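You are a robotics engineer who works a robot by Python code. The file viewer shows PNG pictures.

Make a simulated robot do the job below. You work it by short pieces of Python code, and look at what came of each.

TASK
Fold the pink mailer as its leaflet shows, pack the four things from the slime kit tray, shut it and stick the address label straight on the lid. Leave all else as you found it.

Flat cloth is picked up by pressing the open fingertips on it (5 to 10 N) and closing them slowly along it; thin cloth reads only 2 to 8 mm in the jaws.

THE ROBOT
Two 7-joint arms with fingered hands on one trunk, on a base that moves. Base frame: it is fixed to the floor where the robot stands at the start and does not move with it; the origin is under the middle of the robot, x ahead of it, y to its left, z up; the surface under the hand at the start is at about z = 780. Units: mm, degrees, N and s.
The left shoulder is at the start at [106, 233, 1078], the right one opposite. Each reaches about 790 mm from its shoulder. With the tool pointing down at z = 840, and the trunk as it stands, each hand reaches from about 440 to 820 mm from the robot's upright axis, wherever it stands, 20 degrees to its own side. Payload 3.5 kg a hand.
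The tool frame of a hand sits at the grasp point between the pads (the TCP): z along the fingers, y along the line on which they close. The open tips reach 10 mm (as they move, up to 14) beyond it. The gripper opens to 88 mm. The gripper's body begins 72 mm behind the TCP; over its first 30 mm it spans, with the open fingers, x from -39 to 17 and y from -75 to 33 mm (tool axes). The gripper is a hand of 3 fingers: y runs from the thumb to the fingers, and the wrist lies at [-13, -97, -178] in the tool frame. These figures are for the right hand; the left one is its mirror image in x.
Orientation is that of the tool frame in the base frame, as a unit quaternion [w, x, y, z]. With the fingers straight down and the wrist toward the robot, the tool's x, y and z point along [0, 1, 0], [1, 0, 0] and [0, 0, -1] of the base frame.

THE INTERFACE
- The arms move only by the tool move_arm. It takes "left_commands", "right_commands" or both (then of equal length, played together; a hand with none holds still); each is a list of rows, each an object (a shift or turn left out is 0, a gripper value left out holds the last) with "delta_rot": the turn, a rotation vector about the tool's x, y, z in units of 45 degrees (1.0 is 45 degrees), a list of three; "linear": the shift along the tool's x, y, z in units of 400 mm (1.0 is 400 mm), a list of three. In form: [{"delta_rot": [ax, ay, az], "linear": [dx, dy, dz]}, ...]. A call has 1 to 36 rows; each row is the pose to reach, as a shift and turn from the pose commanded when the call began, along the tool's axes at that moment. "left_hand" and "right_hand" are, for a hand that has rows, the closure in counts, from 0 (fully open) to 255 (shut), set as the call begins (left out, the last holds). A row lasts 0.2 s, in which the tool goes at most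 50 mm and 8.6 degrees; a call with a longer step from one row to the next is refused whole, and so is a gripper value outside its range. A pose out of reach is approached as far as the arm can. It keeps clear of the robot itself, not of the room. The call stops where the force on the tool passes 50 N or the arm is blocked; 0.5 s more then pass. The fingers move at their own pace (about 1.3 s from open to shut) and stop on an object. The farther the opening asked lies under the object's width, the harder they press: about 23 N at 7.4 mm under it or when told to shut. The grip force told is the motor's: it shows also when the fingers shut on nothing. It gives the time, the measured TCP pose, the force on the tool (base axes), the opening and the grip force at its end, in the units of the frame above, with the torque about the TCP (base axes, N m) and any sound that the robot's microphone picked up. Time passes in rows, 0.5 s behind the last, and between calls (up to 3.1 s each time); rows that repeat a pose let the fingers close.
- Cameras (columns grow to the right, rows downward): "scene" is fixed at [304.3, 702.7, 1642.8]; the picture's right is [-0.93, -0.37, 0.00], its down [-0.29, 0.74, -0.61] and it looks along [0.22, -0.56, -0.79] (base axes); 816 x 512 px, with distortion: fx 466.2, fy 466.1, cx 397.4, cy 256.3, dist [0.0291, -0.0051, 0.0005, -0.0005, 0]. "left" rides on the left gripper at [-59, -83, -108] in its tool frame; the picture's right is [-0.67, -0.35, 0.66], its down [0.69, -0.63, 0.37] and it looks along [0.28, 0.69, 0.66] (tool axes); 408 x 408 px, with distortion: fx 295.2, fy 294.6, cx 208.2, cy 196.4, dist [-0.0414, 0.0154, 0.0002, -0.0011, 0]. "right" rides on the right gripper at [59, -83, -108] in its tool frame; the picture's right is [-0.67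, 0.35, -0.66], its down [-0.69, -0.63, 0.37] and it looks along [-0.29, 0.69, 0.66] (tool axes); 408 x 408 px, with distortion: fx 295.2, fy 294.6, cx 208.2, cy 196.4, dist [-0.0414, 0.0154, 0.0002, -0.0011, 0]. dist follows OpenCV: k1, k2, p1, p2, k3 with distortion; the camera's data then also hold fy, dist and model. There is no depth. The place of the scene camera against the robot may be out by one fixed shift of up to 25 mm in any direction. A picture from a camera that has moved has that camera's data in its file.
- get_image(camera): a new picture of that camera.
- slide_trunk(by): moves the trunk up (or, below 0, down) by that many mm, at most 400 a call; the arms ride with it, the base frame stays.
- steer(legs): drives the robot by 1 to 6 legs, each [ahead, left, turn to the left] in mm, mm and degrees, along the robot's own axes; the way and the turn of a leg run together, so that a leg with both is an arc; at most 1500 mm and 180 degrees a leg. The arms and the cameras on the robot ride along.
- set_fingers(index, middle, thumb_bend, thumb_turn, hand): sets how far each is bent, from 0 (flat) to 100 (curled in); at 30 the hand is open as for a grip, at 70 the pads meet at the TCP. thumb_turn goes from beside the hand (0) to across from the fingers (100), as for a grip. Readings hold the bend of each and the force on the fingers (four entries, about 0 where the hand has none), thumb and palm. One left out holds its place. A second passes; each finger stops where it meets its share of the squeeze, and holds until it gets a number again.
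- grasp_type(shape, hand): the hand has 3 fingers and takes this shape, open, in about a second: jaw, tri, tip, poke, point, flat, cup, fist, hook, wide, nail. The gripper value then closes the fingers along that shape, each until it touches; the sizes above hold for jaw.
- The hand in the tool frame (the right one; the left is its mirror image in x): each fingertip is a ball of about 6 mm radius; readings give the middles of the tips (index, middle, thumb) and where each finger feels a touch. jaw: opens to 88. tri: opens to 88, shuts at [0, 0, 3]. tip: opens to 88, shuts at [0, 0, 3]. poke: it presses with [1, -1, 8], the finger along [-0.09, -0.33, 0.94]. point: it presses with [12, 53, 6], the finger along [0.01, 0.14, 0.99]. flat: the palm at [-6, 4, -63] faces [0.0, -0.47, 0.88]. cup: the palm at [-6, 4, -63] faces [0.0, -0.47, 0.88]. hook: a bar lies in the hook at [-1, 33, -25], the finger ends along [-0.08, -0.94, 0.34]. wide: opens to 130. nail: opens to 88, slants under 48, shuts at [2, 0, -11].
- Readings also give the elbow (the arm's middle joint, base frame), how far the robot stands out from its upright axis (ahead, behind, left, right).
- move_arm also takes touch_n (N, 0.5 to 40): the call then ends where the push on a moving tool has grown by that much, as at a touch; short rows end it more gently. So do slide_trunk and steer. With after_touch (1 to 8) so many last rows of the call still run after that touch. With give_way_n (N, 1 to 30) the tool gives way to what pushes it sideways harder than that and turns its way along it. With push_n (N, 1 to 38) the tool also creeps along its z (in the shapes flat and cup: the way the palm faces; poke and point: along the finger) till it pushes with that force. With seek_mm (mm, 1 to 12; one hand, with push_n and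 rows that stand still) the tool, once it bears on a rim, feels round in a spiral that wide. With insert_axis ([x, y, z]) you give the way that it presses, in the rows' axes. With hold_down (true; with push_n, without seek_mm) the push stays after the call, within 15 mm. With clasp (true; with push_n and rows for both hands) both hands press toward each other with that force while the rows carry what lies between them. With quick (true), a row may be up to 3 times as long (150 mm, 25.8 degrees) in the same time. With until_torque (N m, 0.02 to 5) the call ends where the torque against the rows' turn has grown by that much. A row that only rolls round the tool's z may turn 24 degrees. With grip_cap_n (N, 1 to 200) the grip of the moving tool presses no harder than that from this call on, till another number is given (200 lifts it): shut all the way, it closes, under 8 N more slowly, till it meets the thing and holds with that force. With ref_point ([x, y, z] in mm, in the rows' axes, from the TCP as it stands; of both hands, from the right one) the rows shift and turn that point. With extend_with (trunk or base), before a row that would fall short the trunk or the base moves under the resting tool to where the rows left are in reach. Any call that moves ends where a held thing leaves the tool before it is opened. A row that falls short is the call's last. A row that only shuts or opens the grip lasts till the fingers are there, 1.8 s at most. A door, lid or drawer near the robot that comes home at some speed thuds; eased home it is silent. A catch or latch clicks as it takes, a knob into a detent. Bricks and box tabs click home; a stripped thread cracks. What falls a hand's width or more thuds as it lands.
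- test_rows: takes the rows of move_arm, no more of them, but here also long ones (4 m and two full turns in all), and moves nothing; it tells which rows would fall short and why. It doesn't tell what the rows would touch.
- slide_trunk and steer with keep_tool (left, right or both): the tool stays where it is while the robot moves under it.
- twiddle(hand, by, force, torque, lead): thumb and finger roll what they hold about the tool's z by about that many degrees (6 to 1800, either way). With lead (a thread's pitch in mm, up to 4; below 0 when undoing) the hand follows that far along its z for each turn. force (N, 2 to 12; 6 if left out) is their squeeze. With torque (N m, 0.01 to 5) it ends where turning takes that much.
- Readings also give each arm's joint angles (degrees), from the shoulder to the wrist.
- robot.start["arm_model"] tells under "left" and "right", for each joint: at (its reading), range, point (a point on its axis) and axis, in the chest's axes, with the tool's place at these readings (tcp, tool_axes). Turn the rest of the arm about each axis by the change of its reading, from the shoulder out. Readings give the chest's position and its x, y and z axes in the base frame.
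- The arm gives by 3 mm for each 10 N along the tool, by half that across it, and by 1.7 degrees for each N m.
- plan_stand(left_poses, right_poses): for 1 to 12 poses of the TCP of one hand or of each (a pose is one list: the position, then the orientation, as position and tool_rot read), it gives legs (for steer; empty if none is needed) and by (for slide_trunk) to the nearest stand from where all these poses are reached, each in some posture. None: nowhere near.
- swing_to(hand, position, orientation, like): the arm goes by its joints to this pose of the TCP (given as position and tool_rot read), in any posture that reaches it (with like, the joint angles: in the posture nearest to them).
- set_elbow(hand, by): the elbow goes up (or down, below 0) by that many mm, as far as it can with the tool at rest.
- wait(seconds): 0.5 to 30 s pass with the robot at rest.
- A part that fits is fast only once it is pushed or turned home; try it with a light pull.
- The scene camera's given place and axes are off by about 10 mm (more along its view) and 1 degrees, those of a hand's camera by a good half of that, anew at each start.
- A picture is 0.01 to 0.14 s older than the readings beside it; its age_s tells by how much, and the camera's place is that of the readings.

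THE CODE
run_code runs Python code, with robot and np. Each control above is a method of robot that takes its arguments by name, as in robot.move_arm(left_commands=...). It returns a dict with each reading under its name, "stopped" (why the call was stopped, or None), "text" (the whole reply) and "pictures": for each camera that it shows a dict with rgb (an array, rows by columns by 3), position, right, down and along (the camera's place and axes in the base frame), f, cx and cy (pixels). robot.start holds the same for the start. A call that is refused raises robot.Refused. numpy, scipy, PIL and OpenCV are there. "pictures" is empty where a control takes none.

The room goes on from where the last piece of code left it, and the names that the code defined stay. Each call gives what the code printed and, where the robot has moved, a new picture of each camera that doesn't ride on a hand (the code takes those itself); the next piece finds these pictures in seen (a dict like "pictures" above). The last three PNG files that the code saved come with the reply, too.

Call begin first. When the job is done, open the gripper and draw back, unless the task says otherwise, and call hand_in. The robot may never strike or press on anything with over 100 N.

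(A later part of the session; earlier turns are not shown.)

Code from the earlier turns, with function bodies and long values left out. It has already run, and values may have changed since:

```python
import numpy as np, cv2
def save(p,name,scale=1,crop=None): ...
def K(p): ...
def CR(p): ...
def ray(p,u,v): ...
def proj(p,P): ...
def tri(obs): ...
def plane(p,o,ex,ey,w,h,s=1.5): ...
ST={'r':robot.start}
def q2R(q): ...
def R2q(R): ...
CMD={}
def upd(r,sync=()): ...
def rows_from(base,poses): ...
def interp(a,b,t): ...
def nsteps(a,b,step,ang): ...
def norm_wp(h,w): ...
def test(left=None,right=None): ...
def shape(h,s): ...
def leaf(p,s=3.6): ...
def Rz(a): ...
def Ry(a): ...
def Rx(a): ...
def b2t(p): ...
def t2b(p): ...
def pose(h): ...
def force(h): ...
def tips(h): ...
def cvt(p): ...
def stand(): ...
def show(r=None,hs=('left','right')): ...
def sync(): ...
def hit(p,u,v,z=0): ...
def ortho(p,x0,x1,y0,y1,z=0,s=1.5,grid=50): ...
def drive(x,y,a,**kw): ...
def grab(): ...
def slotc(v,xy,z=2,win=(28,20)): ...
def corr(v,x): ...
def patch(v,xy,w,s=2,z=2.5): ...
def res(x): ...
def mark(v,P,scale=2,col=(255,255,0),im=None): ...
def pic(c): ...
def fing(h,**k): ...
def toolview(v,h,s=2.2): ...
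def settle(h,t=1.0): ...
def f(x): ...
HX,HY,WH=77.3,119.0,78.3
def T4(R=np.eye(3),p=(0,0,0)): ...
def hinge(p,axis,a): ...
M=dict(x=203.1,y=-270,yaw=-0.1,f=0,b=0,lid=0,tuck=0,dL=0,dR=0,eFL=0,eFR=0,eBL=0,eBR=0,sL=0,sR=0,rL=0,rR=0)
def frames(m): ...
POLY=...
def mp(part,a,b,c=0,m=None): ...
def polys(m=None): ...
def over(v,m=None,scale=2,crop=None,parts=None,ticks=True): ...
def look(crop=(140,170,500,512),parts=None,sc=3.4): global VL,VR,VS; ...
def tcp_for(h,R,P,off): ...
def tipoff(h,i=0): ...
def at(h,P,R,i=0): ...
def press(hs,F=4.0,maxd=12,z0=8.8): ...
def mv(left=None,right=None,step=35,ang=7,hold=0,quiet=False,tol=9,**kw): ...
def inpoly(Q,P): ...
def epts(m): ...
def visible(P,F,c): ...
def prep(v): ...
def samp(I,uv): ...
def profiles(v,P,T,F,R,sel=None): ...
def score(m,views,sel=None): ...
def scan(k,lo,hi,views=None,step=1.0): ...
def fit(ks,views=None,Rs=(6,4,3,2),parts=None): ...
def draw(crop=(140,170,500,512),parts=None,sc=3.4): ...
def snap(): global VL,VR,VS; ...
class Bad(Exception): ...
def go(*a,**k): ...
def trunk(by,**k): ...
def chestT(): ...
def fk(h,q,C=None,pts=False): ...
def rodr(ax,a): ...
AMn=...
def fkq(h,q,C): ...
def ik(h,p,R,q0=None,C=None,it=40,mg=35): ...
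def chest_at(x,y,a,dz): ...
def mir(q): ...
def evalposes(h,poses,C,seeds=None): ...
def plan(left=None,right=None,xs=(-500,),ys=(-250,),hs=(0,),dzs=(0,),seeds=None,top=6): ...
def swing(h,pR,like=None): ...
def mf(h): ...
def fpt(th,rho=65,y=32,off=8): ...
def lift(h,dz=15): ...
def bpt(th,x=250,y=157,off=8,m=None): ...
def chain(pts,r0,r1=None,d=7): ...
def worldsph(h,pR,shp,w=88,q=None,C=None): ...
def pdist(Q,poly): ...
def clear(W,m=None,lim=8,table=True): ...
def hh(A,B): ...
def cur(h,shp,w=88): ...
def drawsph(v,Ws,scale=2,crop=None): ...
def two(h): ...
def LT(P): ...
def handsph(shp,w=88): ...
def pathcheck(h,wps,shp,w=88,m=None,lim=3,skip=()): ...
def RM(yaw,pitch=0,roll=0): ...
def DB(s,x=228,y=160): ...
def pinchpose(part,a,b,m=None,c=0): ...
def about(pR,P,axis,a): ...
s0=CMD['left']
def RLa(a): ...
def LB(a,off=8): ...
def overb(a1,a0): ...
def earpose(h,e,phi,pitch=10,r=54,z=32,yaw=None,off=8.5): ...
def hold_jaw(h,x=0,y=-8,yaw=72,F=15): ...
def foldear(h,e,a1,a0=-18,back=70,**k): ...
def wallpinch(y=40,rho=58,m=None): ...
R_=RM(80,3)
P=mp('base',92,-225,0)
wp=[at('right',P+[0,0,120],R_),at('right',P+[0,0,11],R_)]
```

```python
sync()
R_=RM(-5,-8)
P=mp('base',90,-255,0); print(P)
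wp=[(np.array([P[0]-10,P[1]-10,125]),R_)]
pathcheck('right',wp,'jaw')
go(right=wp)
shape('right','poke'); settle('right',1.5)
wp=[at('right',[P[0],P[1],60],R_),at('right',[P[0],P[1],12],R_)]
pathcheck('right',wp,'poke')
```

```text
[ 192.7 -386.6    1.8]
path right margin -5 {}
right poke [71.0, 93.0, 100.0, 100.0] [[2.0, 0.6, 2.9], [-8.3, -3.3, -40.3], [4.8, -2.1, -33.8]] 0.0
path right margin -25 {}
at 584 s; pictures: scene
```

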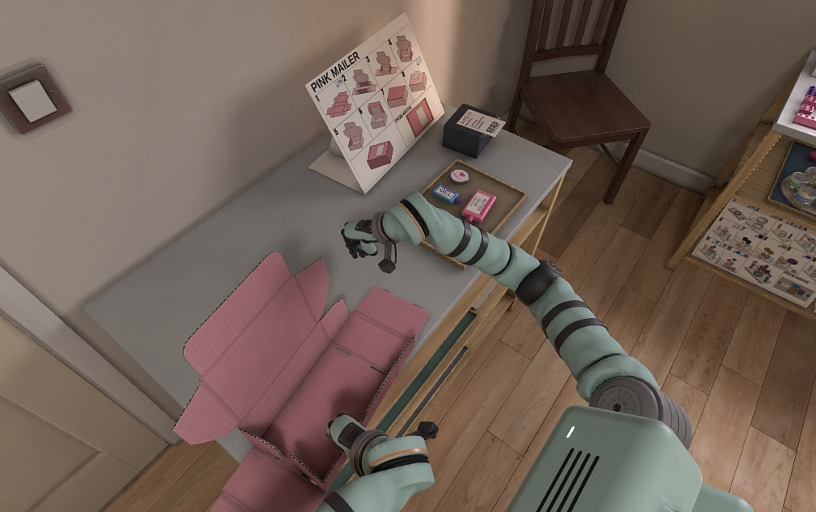

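```python
show()
print(AMn['right'][5])
for yaw,pit in ((-5,-8),(-5,-18),(-15,-15),(10,-15)):
    R2=RM(yaw,pit)
    wp=[at('right',[P[0],P[1],60],R2),at('right',[P[0],P[1],7],R2)]
    q,e,mg=ik('right',*wp[-1]); print(yaw,pit,np.round(q),e,mg)
    test(right=wp)
```

```text
t 583.9 stopped: None []
  left [ -33.8 -129.3   59.2] F [ 0.6  0.6 -0.5] w 0.0 ff [15.5, 4.7, 0.0, 0.0, 20.1, 0.0] j [110, 35, -79, 118, 87, -111, 137]
  right [ 179.1 -397.7  126. ] F [ 0.1  0.5 -0.3] w 0.0 ff [0.1, 0.1, 0.0, 0.1, 0.0, 0.0] j [63, 60, -9, 95, -163, 102, 173]
[[ -66.  170.]
 [ -23.  147.]
 [-147.  147.]
 [   2.  144.]
 [-164.  164.]
 [-164.  164.]
 [-172.  172.]]
-5 -8 [  52.   49.   -7.   91. -164.   88.  172.] 25.662238578503718 0.0
right hand would fall short: row 1, 2 (row 1: joint 5, 7 at its end (1 is at the shoulder); short by 53.0 mm and 1.0 degrees; another posture of the arm reaches the last pose; with extend_with the robot looks for a place from which the rows are in reach)
right fingertips at the last pose, as now bent (base frame): [[582.0, 216.0, 788.0], [570.0, 208.0, 830.0], [574.0, 220.0, 824.0]]
-5 -18 [  45.   42.    1.   98. -164.   80.  172.] 49.99481916816365 0.0
right hand would fall short: row 1, 2 (row 1: joint 5, 7 at its end (1 is at the shoulder); short by 64.0 mm and 10.0 degrees; another posture of the arm reaches the last pose; with extend_with the robot looks for a place from which the rows are in reach)
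right fingertips at the last pose, as now bent (base frame): [[582.0, 216.0, 788.0], [563.0, 209.0, 828.0], [568.0, 221.0, 823.0]]
-15 -15 [  47.   44.   -4.  100. -164.   87.  172.] 101.07320066483197 0.0
right hand would fall short: row 1, 2 (row 1: joint 5, 7 at its end (1 is at the shoulder); short by 64.0 mm and 13.0 degrees; another posture of the arm reaches the last pose; with extend_with the robot looks for a place from which the rows are in reach)
right fingertips at the last pose, as now bent (base frame): [[582.0, 216.0, 788.0], [564.0, 212.0, 829.0], [571.0, 223.0, 823.0]]
10 -15 [  47.   47.   -0.   91. -153.   76.  160.] 0.20803694068738288 10.546107540979875
every row is in reach
right fingertips at the last pose, as now bent (base frame): [[582.0, 216.0, 788.0], [568.0, 205.0, 829.0], [569.0, 218.0, 823.0]]
at 584 s; pictures: scene
```

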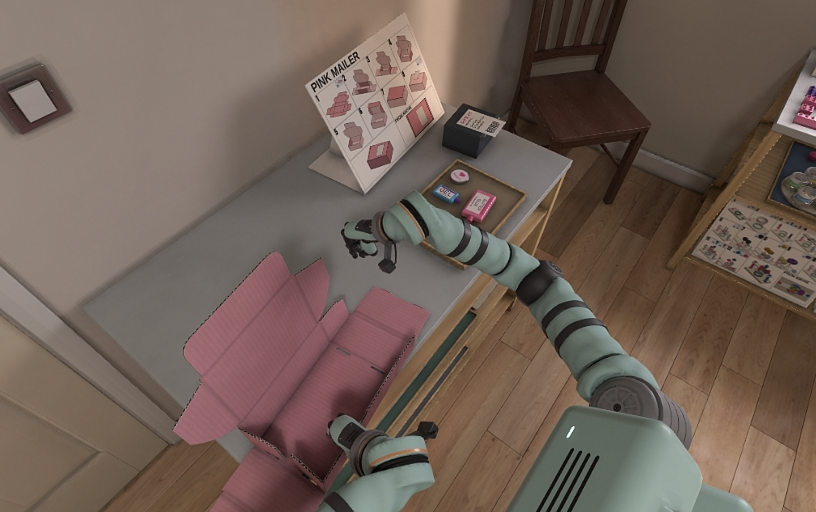

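```python
R_=RM(32,-8)
wp=[at('right',[P[0],P[1],100],R_),at('right',[P[0],P[1],12],R_)]
w=pathcheck('right',wp,'poke')
go(right=wp,step=25,hold=1)
press(['right'],F=1.5,z0=6.5)
show()
snap(); fit('x y yaw'); 
print(tips('right')[0], np.linalg.inv(frames(M)['base'])@np.r_[tips('right')[0],1])
```

```text
path right margin 3 {}
press right [ 193.4 -388.7    6.8] [ 189.2 -386.6    4.9] [0.4 0.4 2.6]
t 588.4 stopped: None ["right joints allow a turn about the tool's z of: [30.0, -50.0]"]
  left [ -32.7 -128.7   60.1] F [-0.3  0.7 -1. ] w 0.0 ff [15.0, 5.9, 0.1, 0.0, 20.9, 0.1] j [110, 35, -79, 118, 87, -111, 137]
  right [ 189.9 -388.7    7.7] F [0.4 0.4 2.6] w 0.0 ff [2.3, 0.0, 0.0, 0.0, 0.0, 0.0] j [56, 51, -4, 76, -135, 86, 128]
fit {'x': (48.5, 0.1), 'y': (-159.5, 0.2), 'yaw': (7.9, 0.0)} n 911 med 0.32
[ 189.2 -386.6    4.9] [ 108.2 -244.3    3.1    1. ]
at 588 s; pictures: scene
```

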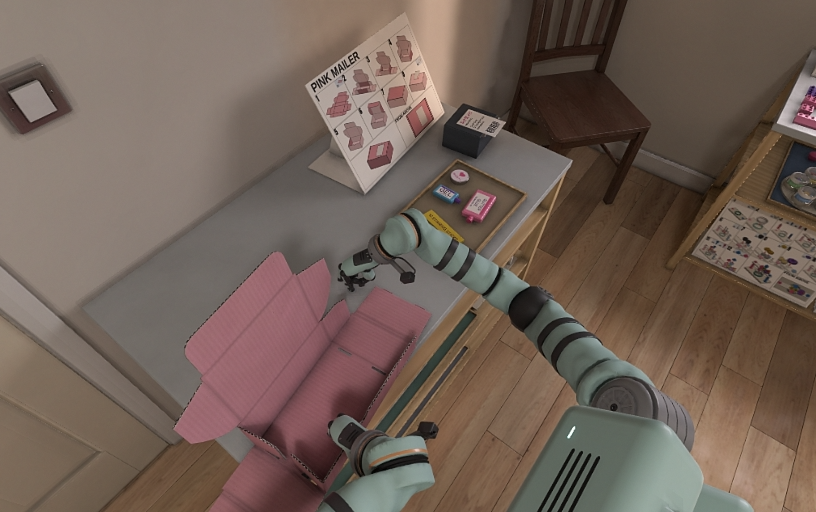

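```python
def loc(Pw,part='base',m=None): return (np.linalg.inv(frames(m or M)[part])@np.r_[Pw,1])[:3]
pl=loc(pose('left')[0]); print(pl)
Mt={**M,'x':60,'y':-166,'yaw':-3}
PL=mp('base',*pl,Mt); PL[2]=CMD['left'][0][2]
PR=mp('base',79,-248,0,Mt); print(PL,PR)
d=PR-tips('right')[0]; d[2]=0
RL=Rz(-3)@CMD['left'][1]
go(left=(PL,RL),right=(CMD['right'][0]+d,None),step=6,hold=2)
show()
M.update(Mt); snap(); scan('yaw',-10,10); fit('x y yaw'); fit('x y yaw f b'); draw()
```

```text
[-76.2  41.7  58.3]
[ -13.9 -120.4   59.5] [ 125.9 -417.8    1.8]
t 591.3 stopped: None ["left joints allow a turn about the tool's z of: [160.0, -60.0]", "right joints allow a turn about the tool's z of: [30.0, -340.0]"]
  left [ -12.9 -119.6   58.4] F [ 0.5  0.4 -0.4] w 0.0 ff [14.8, 6.4, 0.0, 0.1, 21.8, 0.0] j [107, 37, -76, 116, 82, -106, 126]
  right [ 126.6 -419.5    9.7] F [ 0.5 -0.5  0. ] w 0.0 ff [0.5, 0.0, 0.0, 0.1, 0.0, 0.0] j [41, 56, 4, 92, -132, 88, 132]
scan yaw [(-3.0, 192.1)]
fit {'x': (59.9, 0.1), 'y': (-163.9, 0.2), 'yaw': (-2.6, 0.1)} n 927 med 0.37
fit {'x': (59.9, 0.1), 'y': (-163.5, 0.1), 'yaw': (-2.6, 0.0), 'f': (88.1, 0.2), 'b': (81.5, 0.1)} n 997 med 0.32
at 591 s; pictures: scene, a.png, b.png
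```

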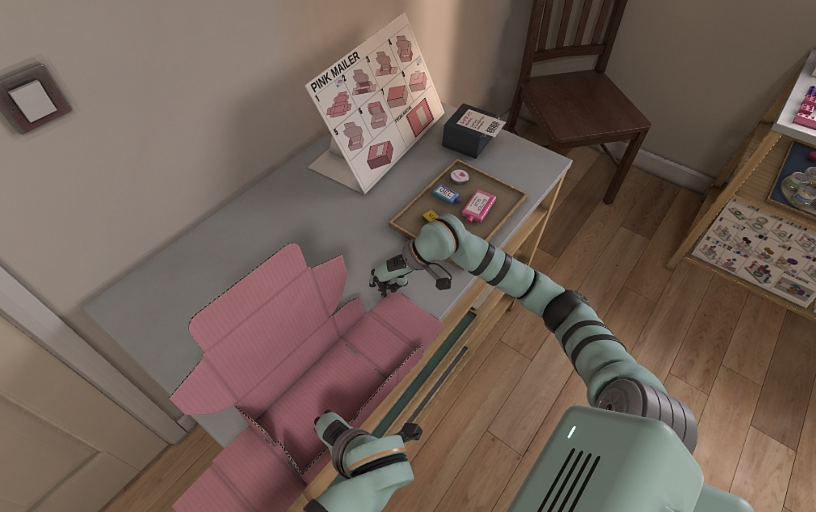

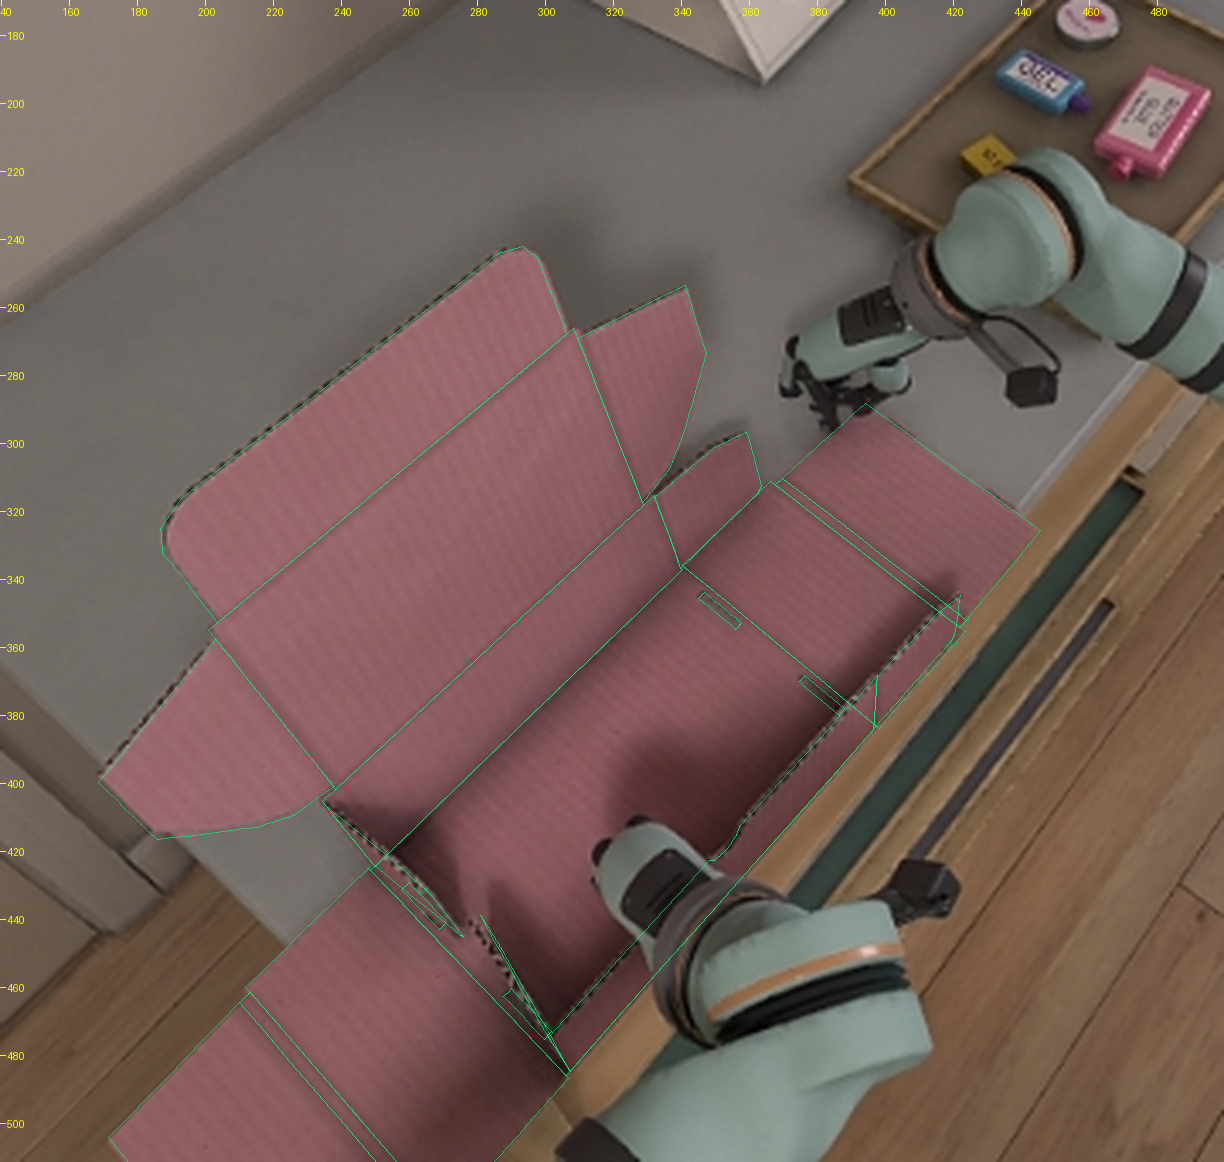

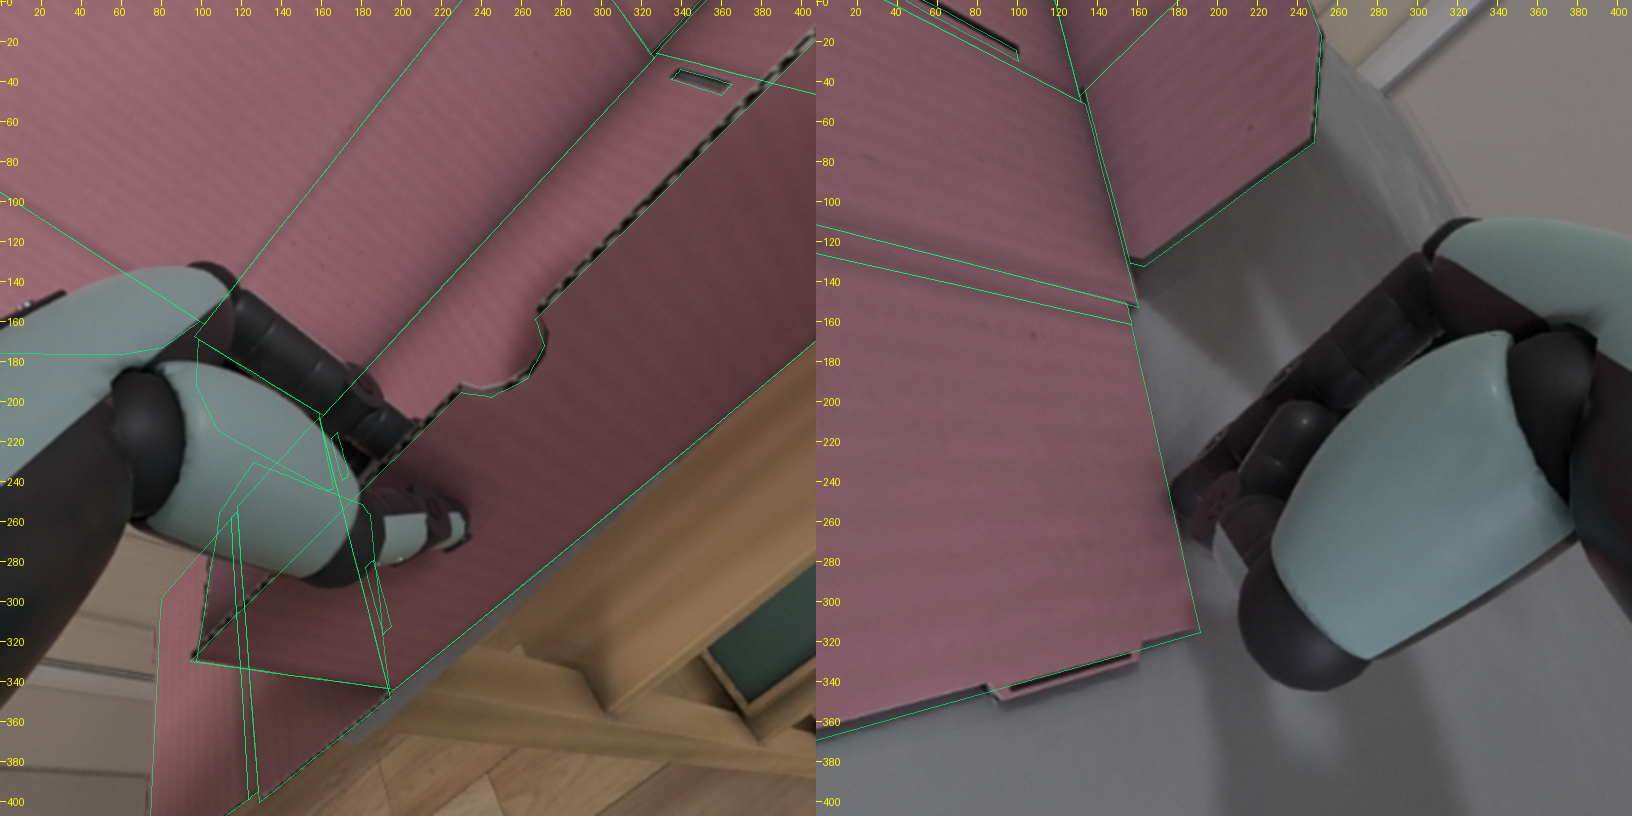

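```python
go(left=(CMD['left'][0],None),right=(CMD['right'][0]+[6,0,4],None),left_hand=120,grip_cap_n=200,hold=4)
go(left=(CMD['left'][0]+[0,0,90],None),right=(CMD['right'][0]+[10,-30,120],None),step=25)
go(left=(CMD['left'][0],None),left_hand=0,hold=2)
shape('right','jaw'); settle('right',1.5)
fing('right',index=0,middle=0,thumb_bend=32,thumb_turn=100)
snap(); fit('x y yaw f b')
Lp=[(mp('base',0,8,110),RM(-72,-1.5)),(mp('base',0,8,5),RM(-72,-1.5))]
Rp=[earpose('right',e,a)[0] for e,aa in (('eBR',(-18,40,90,133)),('eFR',(133,90,40,-18))) for a in aa]
o=plan(Lp,Rp,xs=(-560,-500,-440),ys=(-150,-220,-290),hs=(-10,0,10),dzs=(-50,0))
```

```text
right jaw [31.0, 30.0, 33.0, 97.0] [[5.1, 48.1, 2.7], [-10.6, 49.7, 2.4], [-0.8, -49.2, 0.9]] 82.5
right bend [12.0, 5.0, 33.0, 98.0] tips [[9.1, 67.6, -8.1], [-8.9, 83.9, -12.8], [-0.4, -47.7, 2.1]] ff [0.1, 0.0, 0.0, 0.0, 0.0, 0.0] None
fit {'x': (60.2, 0.1), 'y': (-163.1, 0.1), 'yaw': (-2.7, 0.0), 'f': (87.1, 0.3), 'b': (81.6, 0.1)} n 1130 med 0.29
24 (-440, -150, -10, 0) {'left': (29, [64, 51, -36, 115, 101, -88, 27], [51, 45, -37, 111, 87, -80, 16]), 'right': (24, [81, 33, -43, 48, 120, -105, -39], [51, 66, -37, 120, 120, -92, -12])}
23 (-500, -150, 0, -50) {'left': (52, [85, 37, -39, 92, 109, -94, 18], [72, 33, -40, 92, 97, -86, 9]), 'right': (23, [84, 46, -37, 50, 126, -113, -33], [47, 80, -22, 121, 131, -92, -12])}
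23 (-440, -290, -10, 0) {'left': (25, [47, 76, -24, 119, 118, -76, 3], [37, 67, -27, 115, 103, -69, -6]), 'right': (23, [87, 21, -51, 48, -121, 95, 92], [65, 45, -50, 121, -130, 95, 135])}
23 (-500, -150, 10, 0) {'left': (44, [94, 26, -62, 73, 114, -72, -3], [84, 21, -64, 68, 105, -64, -12]), 'right': (23, [66, 57, -33, 56, 125, -105, -38], [16, 91, -11, 121, 125, -72, -28])}
22 (-440, -220, -10, 0) {'left': (26, [57, 64, -31, 118, 109, -82, 17], [45, 56, -33, 114, 94, -75, 7]), 'right': (22, [85, 29, -53, 50, -116, 96, 86], [58, 56, -44, 122, -123, 93, 125])}
21 (-500, -290, 0, -50) {'left': (40, [76, 58, -35, 98, 124, -92, 5], [64, 53, -35, 98, 111, -84, -5]), 'right': (21, [92, 36, -50, 52, -117, 100, 93], [67, 58, -39, 123, -122, 98, 135])}
at 604 s; pictures: scene
```

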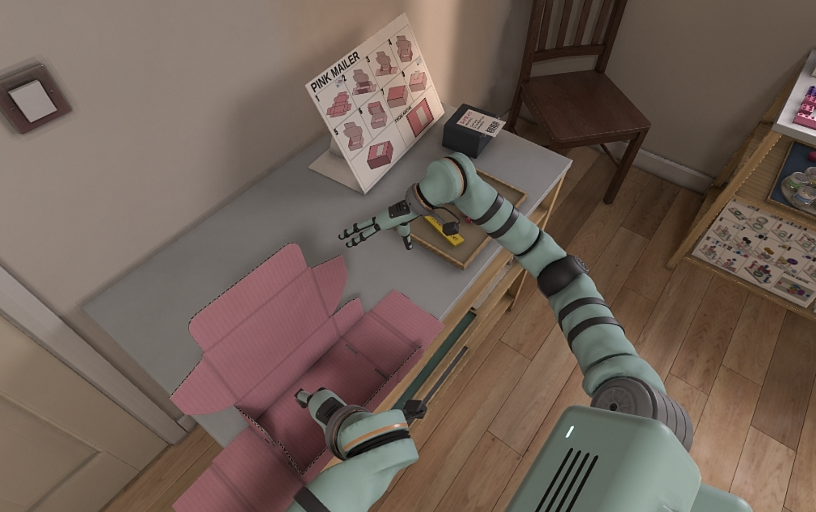

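```python
drive(-500,-285,0)
settle('right',0.5)
print(pose('left')[0],pose('right')[0])
R_=RM(-72,-1.5)
wp=[(mp('base',-20,8,150),R_)]
w=pathcheck('left',wp,'jaw'); assert not w
go(left=wp)
snap(); fit('x y yaw f b')
hold_jaw('left',0,8,-72,14)
show()
e='eBR'
p0=earpose('right',e,-18)[0]
wp=[(p0[0]+[0,-70,90],p0[1]),(p0[0]+[0,-70,0],p0[1]),p0]
print(p0[0]); pathcheck('right',wp,'two')
```

```text
stand [-501.  -287.     0.3] None
right fingers [1.0, 0.0, 32.0, 100.0] [[9.4, 79.7, -21.0], [-8.2, 88.7, -16.0], [-0.4, -47.7, 2.1]] 116.0
[  14.6 -327.5  150.7] [ 126.8 -674.2  131.6]
path left margin 25 {}
fit {'x': (59.9, 0.2), 'y': (-164.0, 0.2), 'yaw': (-2.5, 0.1), 'f': (88.2, 0.2), 'b': (81.6, 0.1)} n 880 med 0.37
path left margin 34 {}
press left [  60.2 -156.     6.2] [  69.5 -204.8    8.4] [-1.4  2.7 12.8]
[0.1, 7.0, 0.0, 0.0, 6.0, 0.0]
t 622.5 stopped: None ["left joints allow a turn about the tool's z of: [80.0, -120.0]"]
  left [  61.2 -156.5    9.9] F [-1.4  2.7 12.8] w 79.1 ff [0.1, 7.0, 0.0, 0.0, 6.0, 0.0] j [69, 58, -40, 102, 112, -79, -3]
  right [ 125.8 -675.1  132.7] F [ 1.2 -0.4  0.2] w 116.2 ff [0.1, 0.0, 0.0, 0.0, 0.0, 0.1] j [56, 67, 3, 84, -128, 100, 127]
[ 164.9 -415.9   23. ]
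path right margin 34 {}
at 623 s; pictures: scene
```

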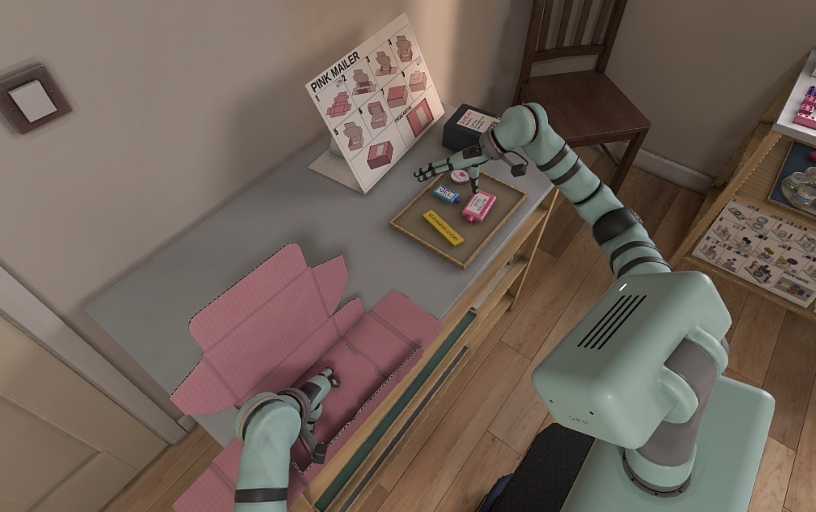

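```python
wp=[(p0[0]+[0,-50,100],p0[1]),(p0[0]+[0,-40,0],p0[1]),p0]
assert not pathcheck('right',wp,'two')
for a in (0,30,60,90,115,133):
    pR,m=earpose('right',e,a); print(a,pR[0],clear(worldsph('right',pR,'two'),m,3))
go(right=wp,step=30,hold=1)
foldear('right','eBR',132)
draw()
```

```text
path right margin 34 {}
0 [ 148.6 -420.4   25.4] [('idx', 'eBR', -2)]
30 [ 120.9 -416.3   29.5] [('idx', 'eBR', 2)]
60 [  94.9 -400.9   34.4] [('idx', 'eBR', 1)]
90 [  71.2 -379.5   40.9] [('mid', 'eBR', 1)]
115 [  73.4 -356.    40.8] [('mid', 'eBR', 0)]
133 [  81.2 -340.8   39.7] [('mid', 'eBR', 0)]
[-0.4 -1.   0. ] [0.0, 1.1, 0.1, 0.0, 0.0, 0.0]
scan b [(74.0, 23.0)]
scan eBR [(92.0, 19.3), (109.0, 11.1), (74.0, 6.4)]
fit {'x': (59.9, 0.1), 'y': (-164.2, 0.2), 'yaw': (-2.4, 0.1), 'b': (76.2, 0.3), 'lid': (2.5, 0.4), 'f': (87.8, 0.1), 'eBR': (92.3, 0.5)} n 1024 med 0.3
at 639 s; pictures: scene, a.png, b.png
```

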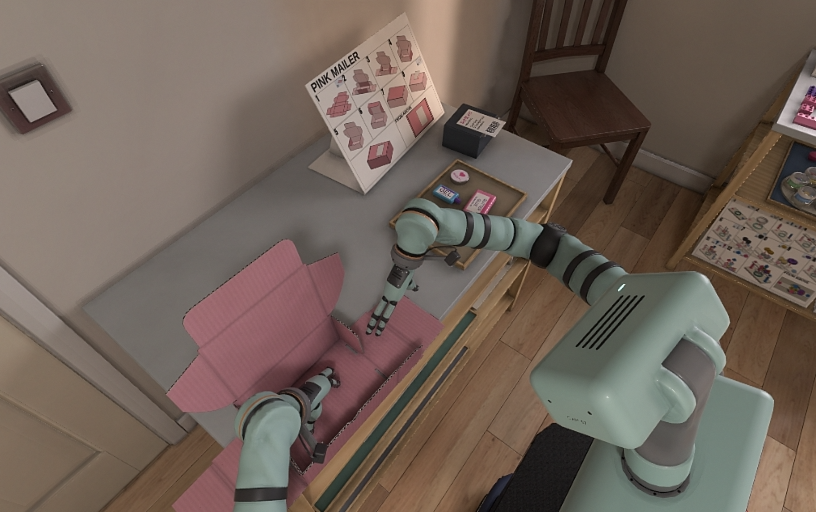

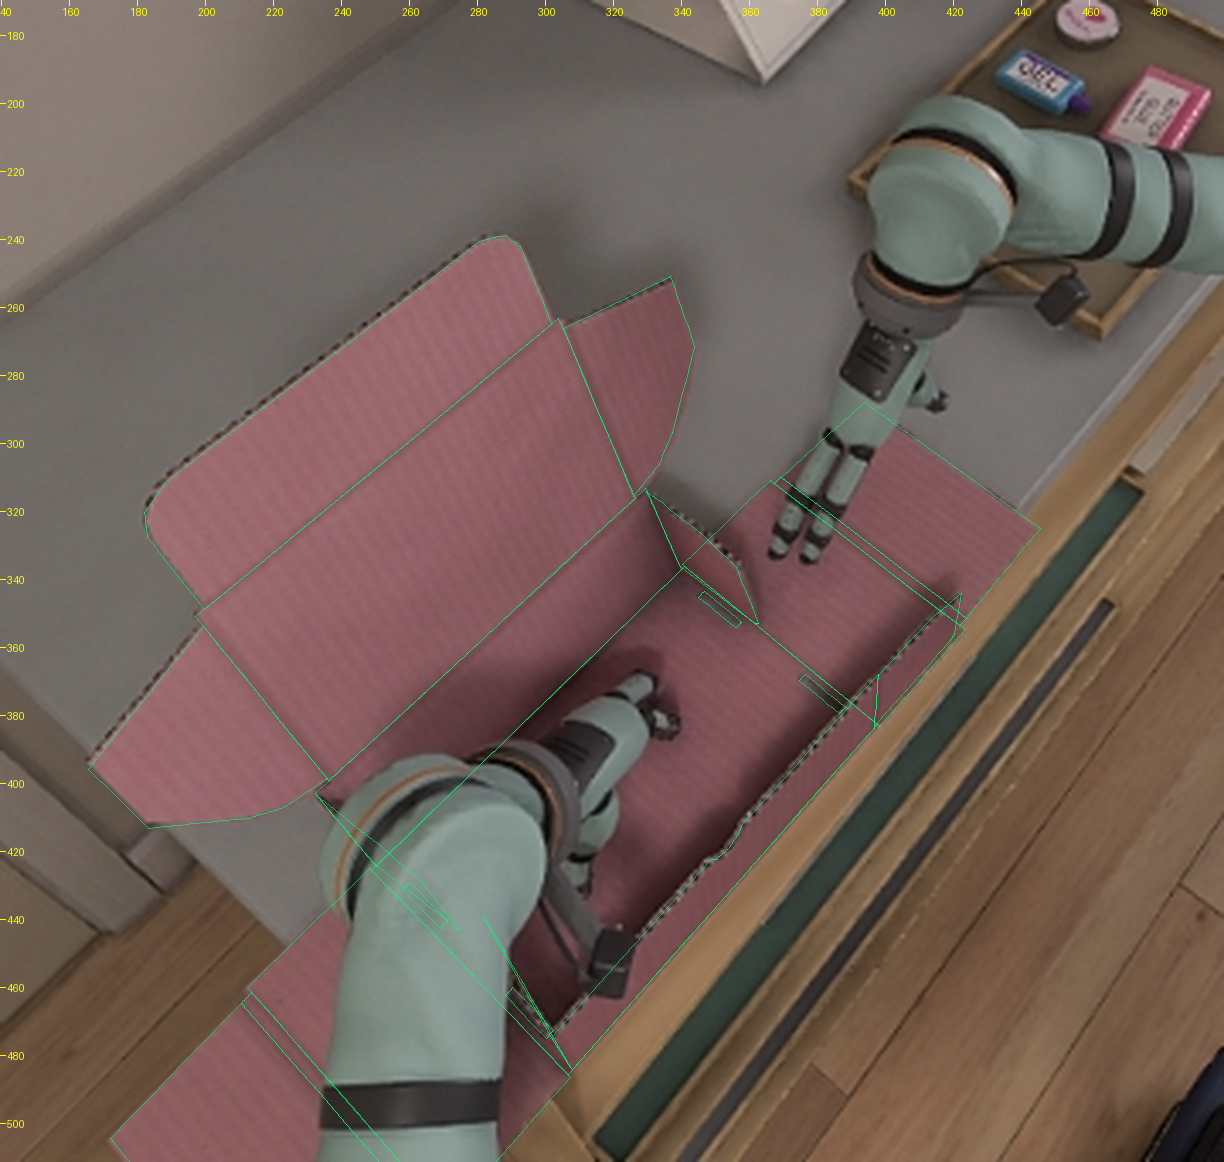

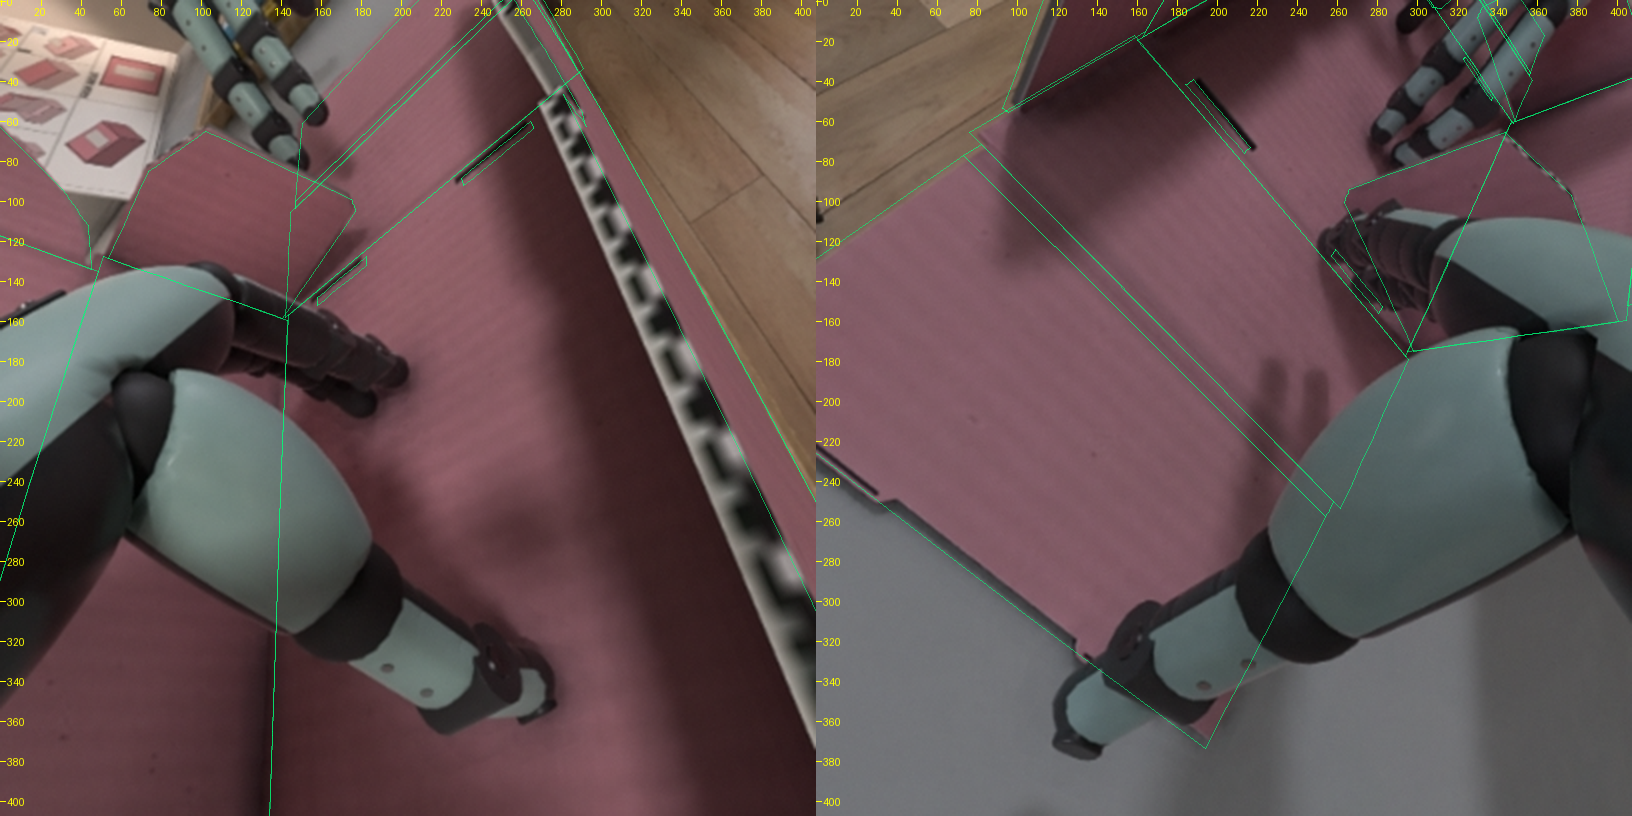

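```python
e='eFR'
p0=earpose('right',e,-18)[0]; c=CMD['right']
wp=[(c[0]+[0,-50,20],c[1]),(np.array([p0[0][0]-5,c[0][1]-55,45]),p0[1]),(p0[0]+[-5,0,0],p0[1]),p0]
print([w[0] for w in wp])
assert not pathcheck('right',wp,'two')
for a in (0,30,60,90,115,133):
    pR,m=earpose('right',e,a); print(a,pR[0],clear(worldsph('right',pR,'two'),m,3))
go(right=wp,step=30,hold=1)
foldear('right','eFR',132)
draw()
```

```text
[array([  70.9, -456.3,   52.5]), array([ -68. , -461.3,   45. ]), array([ -68. , -415.1,   31.8]), array([ -63. , -415.1,   31.8])]
path right margin 18 {}
0 [ -47.  -421.    32.4] [('mid', 'eFR', 0)]
30 [ -18.8 -419.2   33.5] [('mid', 'eFR', 1)]
60 [   4.8 -403.5   34.4] [('mid', 'eFR', 1)]
90 [  17.8 -378.2   34.7] [('mid', 'eFR', 1)]
115 [  28.5 -350.8   31.4] [('idx', 'eFR', 2), ('mid', 'eFR', 2)]
133 [  28.4 -332.5   29.2] [('idx', 'eFR', 2)]
[ 0.6 -0.9  0.2] [1.1, 0.1, 0.1, 0.1, 0.1, 0.0]
scan f [(78.0, 60.1)]
scan eFR [(91.0, 19.5)]
fit {'x': (60.4, 0.2), 'y': (-164.7, 0.2), 'yaw': (-2.4, 0.0), 'b': (77.0, 0.3), 'lid': (1.5, 0.4), 'f': (78.7, 0.3), 'eFR': (92.0, 0.8)} n 991 med 0.28
at 654 s; pictures: scene, a.png, b.png
```

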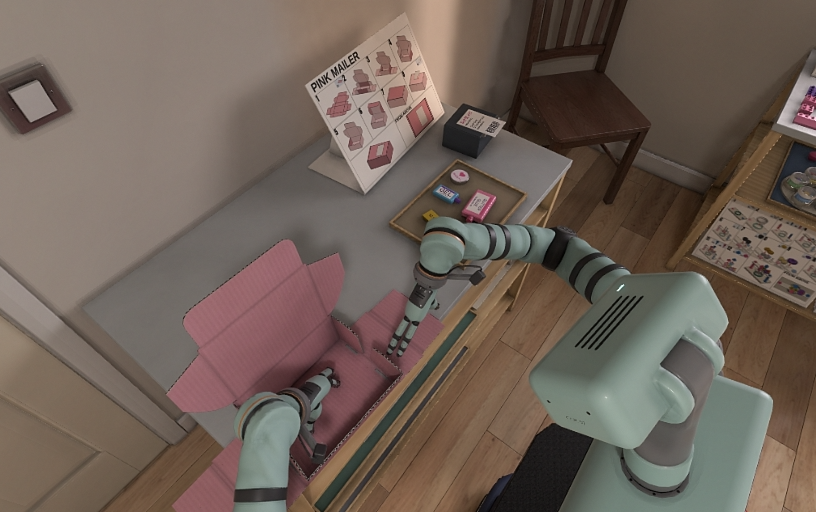

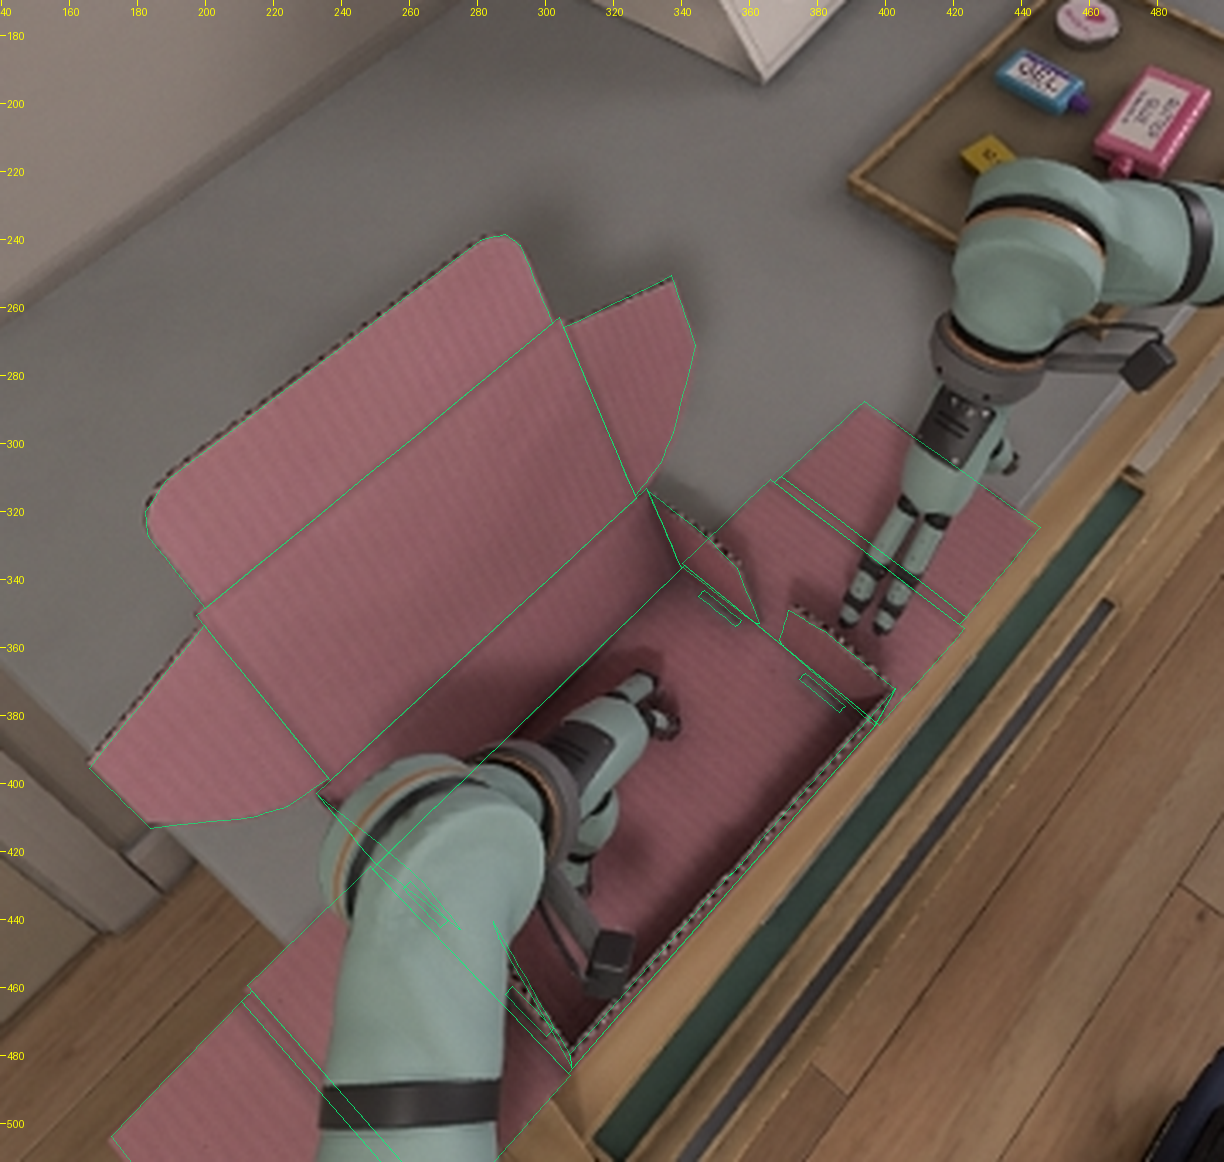

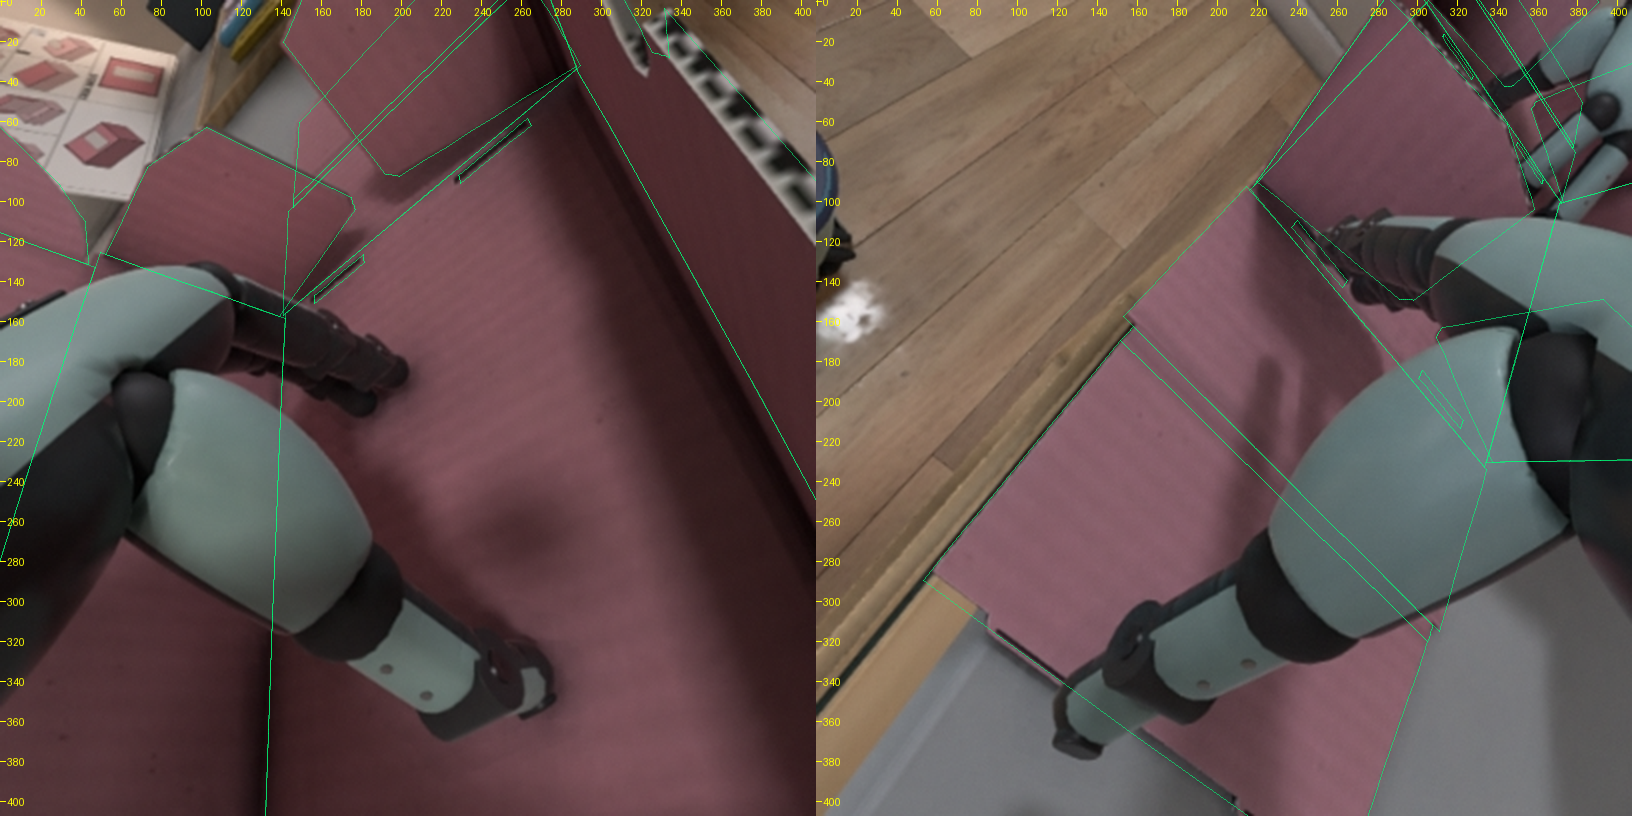

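```python
def nudge(h,w,a,y,rho=58,yaw=100,pitch=0,off=8):
    m={**M,w:a}; sg=1 if w=='b' else -1
    P=mp(w,sg*(HX+rho),y,-off,m); R_=RM(yaw,pitch); n=-frames(m)[w][:3,2]
    T=[tipoff(h,0),tipoff(h,1)]; d=[(R_@t)@n for t in T]; t=T[int(np.argmin(d))]
    return (P-R_@t,R_),m
for yaw in (100,110):
  for a in (70,77,88):
    pR,m=nudge('right','b',a,-100,yaw=yaw); print(yaw,a,pR[0],clear(worldsph('right',pR,'two'),m,6),ik('right',*pR)[1:])
for yaw in (60,75):
  for a in (70,78,88):
    pR,m=nudge('right','f',a,-90,yaw=yaw); print(yaw,a,pR[0],clear(worldsph('right',pR,'two'),m,6),ik('right',*pR)[1:])
print({k:np.round(v,1).tolist() for k,v in POLY.items() if k in('eBR','dR','rR','sR','tR','tuck','lid')})
```

```text
100 70 [ 182.  -348.3   34.3] [('palm', 'dR', -7), ('idx', 'b', 0), ('idx', 'dR', -2), ('idx', 'eBR', 0)] (np.float64(0.06236284732127208), np.float64(29.837024926000275))
100 77 [ 175.5 -348.    37.2] [('palm', 'dR', -1), ('idx', 'b', 2), ('idx', 'dR', 2), ('idx', 'eBR', 2)] (np.float64(0.0870280552635438), np.float64(35.86925056675274))
100 88 [ 164.7 -347.6   40.2] [('idx', 'b', 2), ('idx', 'eBR', 5)] (np.float64(0.005744589433824299), np.float64(42.920738755907266))
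110 70 [ 195.5 -343.4   34.3] [('palm', 'dR', 1), ('idx', 'b', 2), ('idx', 'dR', 4), ('idx', 'eBR', 3)] (np.float64(17.25923692966274), np.float64(15.799999999999997))
110 77 [ 189.  -343.1   37.2] [('idx', 'b', 2), ('idx', 'eBR', 5)] (np.float64(12.199828708319714), np.float64(15.799999999999997))
110 88 [ 178.2 -342.7   40.2] [('idx', 'b', 2)] (np.float64(2.6505493732701613), np.float64(15.31477751648125))
60 70 [-103.4 -320.8   36.8] [('mid', 'f', 1)] (np.float64(6.909278951190378), np.float64(0.0))
60 78 [ -95.9 -321.1   40.1] [('mid', 'f', 1)] (np.float64(3.5889721444951923), np.float64(0.0))
60 88 [ -86.1 -321.5   42.7] [('mid', 'f', 1)] (np.float64(0.15928760451431484), np.float64(0.8677305795699795))
75 70 [ -83.2 -332.8   36.8] [('mid', 'f', 0), ('mid', 'eFR', 0)] (np.float64(0.1006380785168792), np.float64(11.583654927234534))
75 78 [ -75.8 -333.1   40.1] [('mid', 'f', 1), ('mid', 'eFR', 3)] (np.float64(0.6127885730768022), np.float64(13.008958665562545))
75 88 [ -65.9 -333.5   42.7] [('mid', 'f', 1), ('mid', 'eFR', 6)] (np.float64(0.2857702295012239), np.float64(15.082853182705264))
{'lid': [[155.6, 107.7], [306.5, 107.7], [306.5, -107.7], [155.6, -107.7]], 'tuck': [[306.5, 103.0], [362.0, 103.0], [374.0, 98.0], [380.4, 85.0], [380.4, -85.0], [374.0, -98.0], [362.0, -103.0], [306.5, -103.0]], 'dR': [[158.0, -107.7], [164.0, -130.0], [177.0, -145.0], [221.0, -177.7], [277.0, -177.7], [299.0, -107.7]], 'eBR': [[80.0, -116.2], [153.5, -116.2], [150.0, -164.0], [138.0, -188.8], [84.0, -188.8], [80.0, -185.0]], 'sR': [[-79.0, -119.0], [-79.0, -197.3], [79.0, -197.3], [79.0, -119.0]], 'tR': [[-75.0, -197.3], [-75.0, -203.8], [75.0, -203.8], [75.0, -197.3]], 'rR': [[-75.0, -203.8], [-72.0, -280.8], [72.0, -280.8], [75.0, -203.8]]}
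at 654 s; pictures: none, as the robot has not moved
```

```python
c=CMD['right']; k=dict(yaw=104,pitch=-6)
p0=nudge('right','b',66,-100,**k)[0]
wp=[(c[0]+[0,-70,25],c[1]),(np.array([p0[0][0]+15,-470,60]),p0[1]),(p0[0]+[8,-30,0],p0[1]),p0]
w=pathcheck('right',wp,'two'); assert not w
go(right=wp,step=30,hold=1)
go(right=[nudge('right','b',a,-100,**k)[0] for a in (72,78,82,85,88,90)],hold=2); print(mf('right'),ST['r']['right_finger forces'])
go(right=nudge('right','b',76,-100,**k)[0],hold=1)
snap(); M['b']=88; scan('b',75,95); fit('x y yaw b lid f eBR'); draw()
```

```text
path right margin 3 {}
  ! right off target by 131.0 mm 2.4 deg
t 658.3 stopped: None ['right hand out of reach, approached as far as the arm can: row 10 (row 10: the arm is stretched; short by 19.0 mm and 2.0 degrees)', "right joints allow a turn about the tool's z of: [0.0, 0.0]"]
  right [ 190.6 -470.6   58.6] F [-0.6 -0.6  0.6] w 116.5 ff [0.1, 0.0, 0.0, 0.0, 0.0, 0.0] j [102, 32, -38, 13, -126, 124, 42]
Traceback (most recent call last):
  File "code94", line 6, in <module>
    go(right=wp,step=30,hold=1)
    ~~^^^^^^^^^^^^^^^^^^^^^^^^^
  File "code29", line 5, in go
    if r['bad']: raise Bad('move failed')
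                 ^^^^^^^^^^^^^^^^^^^^^^^^
Bad: move failed
at 658 s; pictures: scene
```

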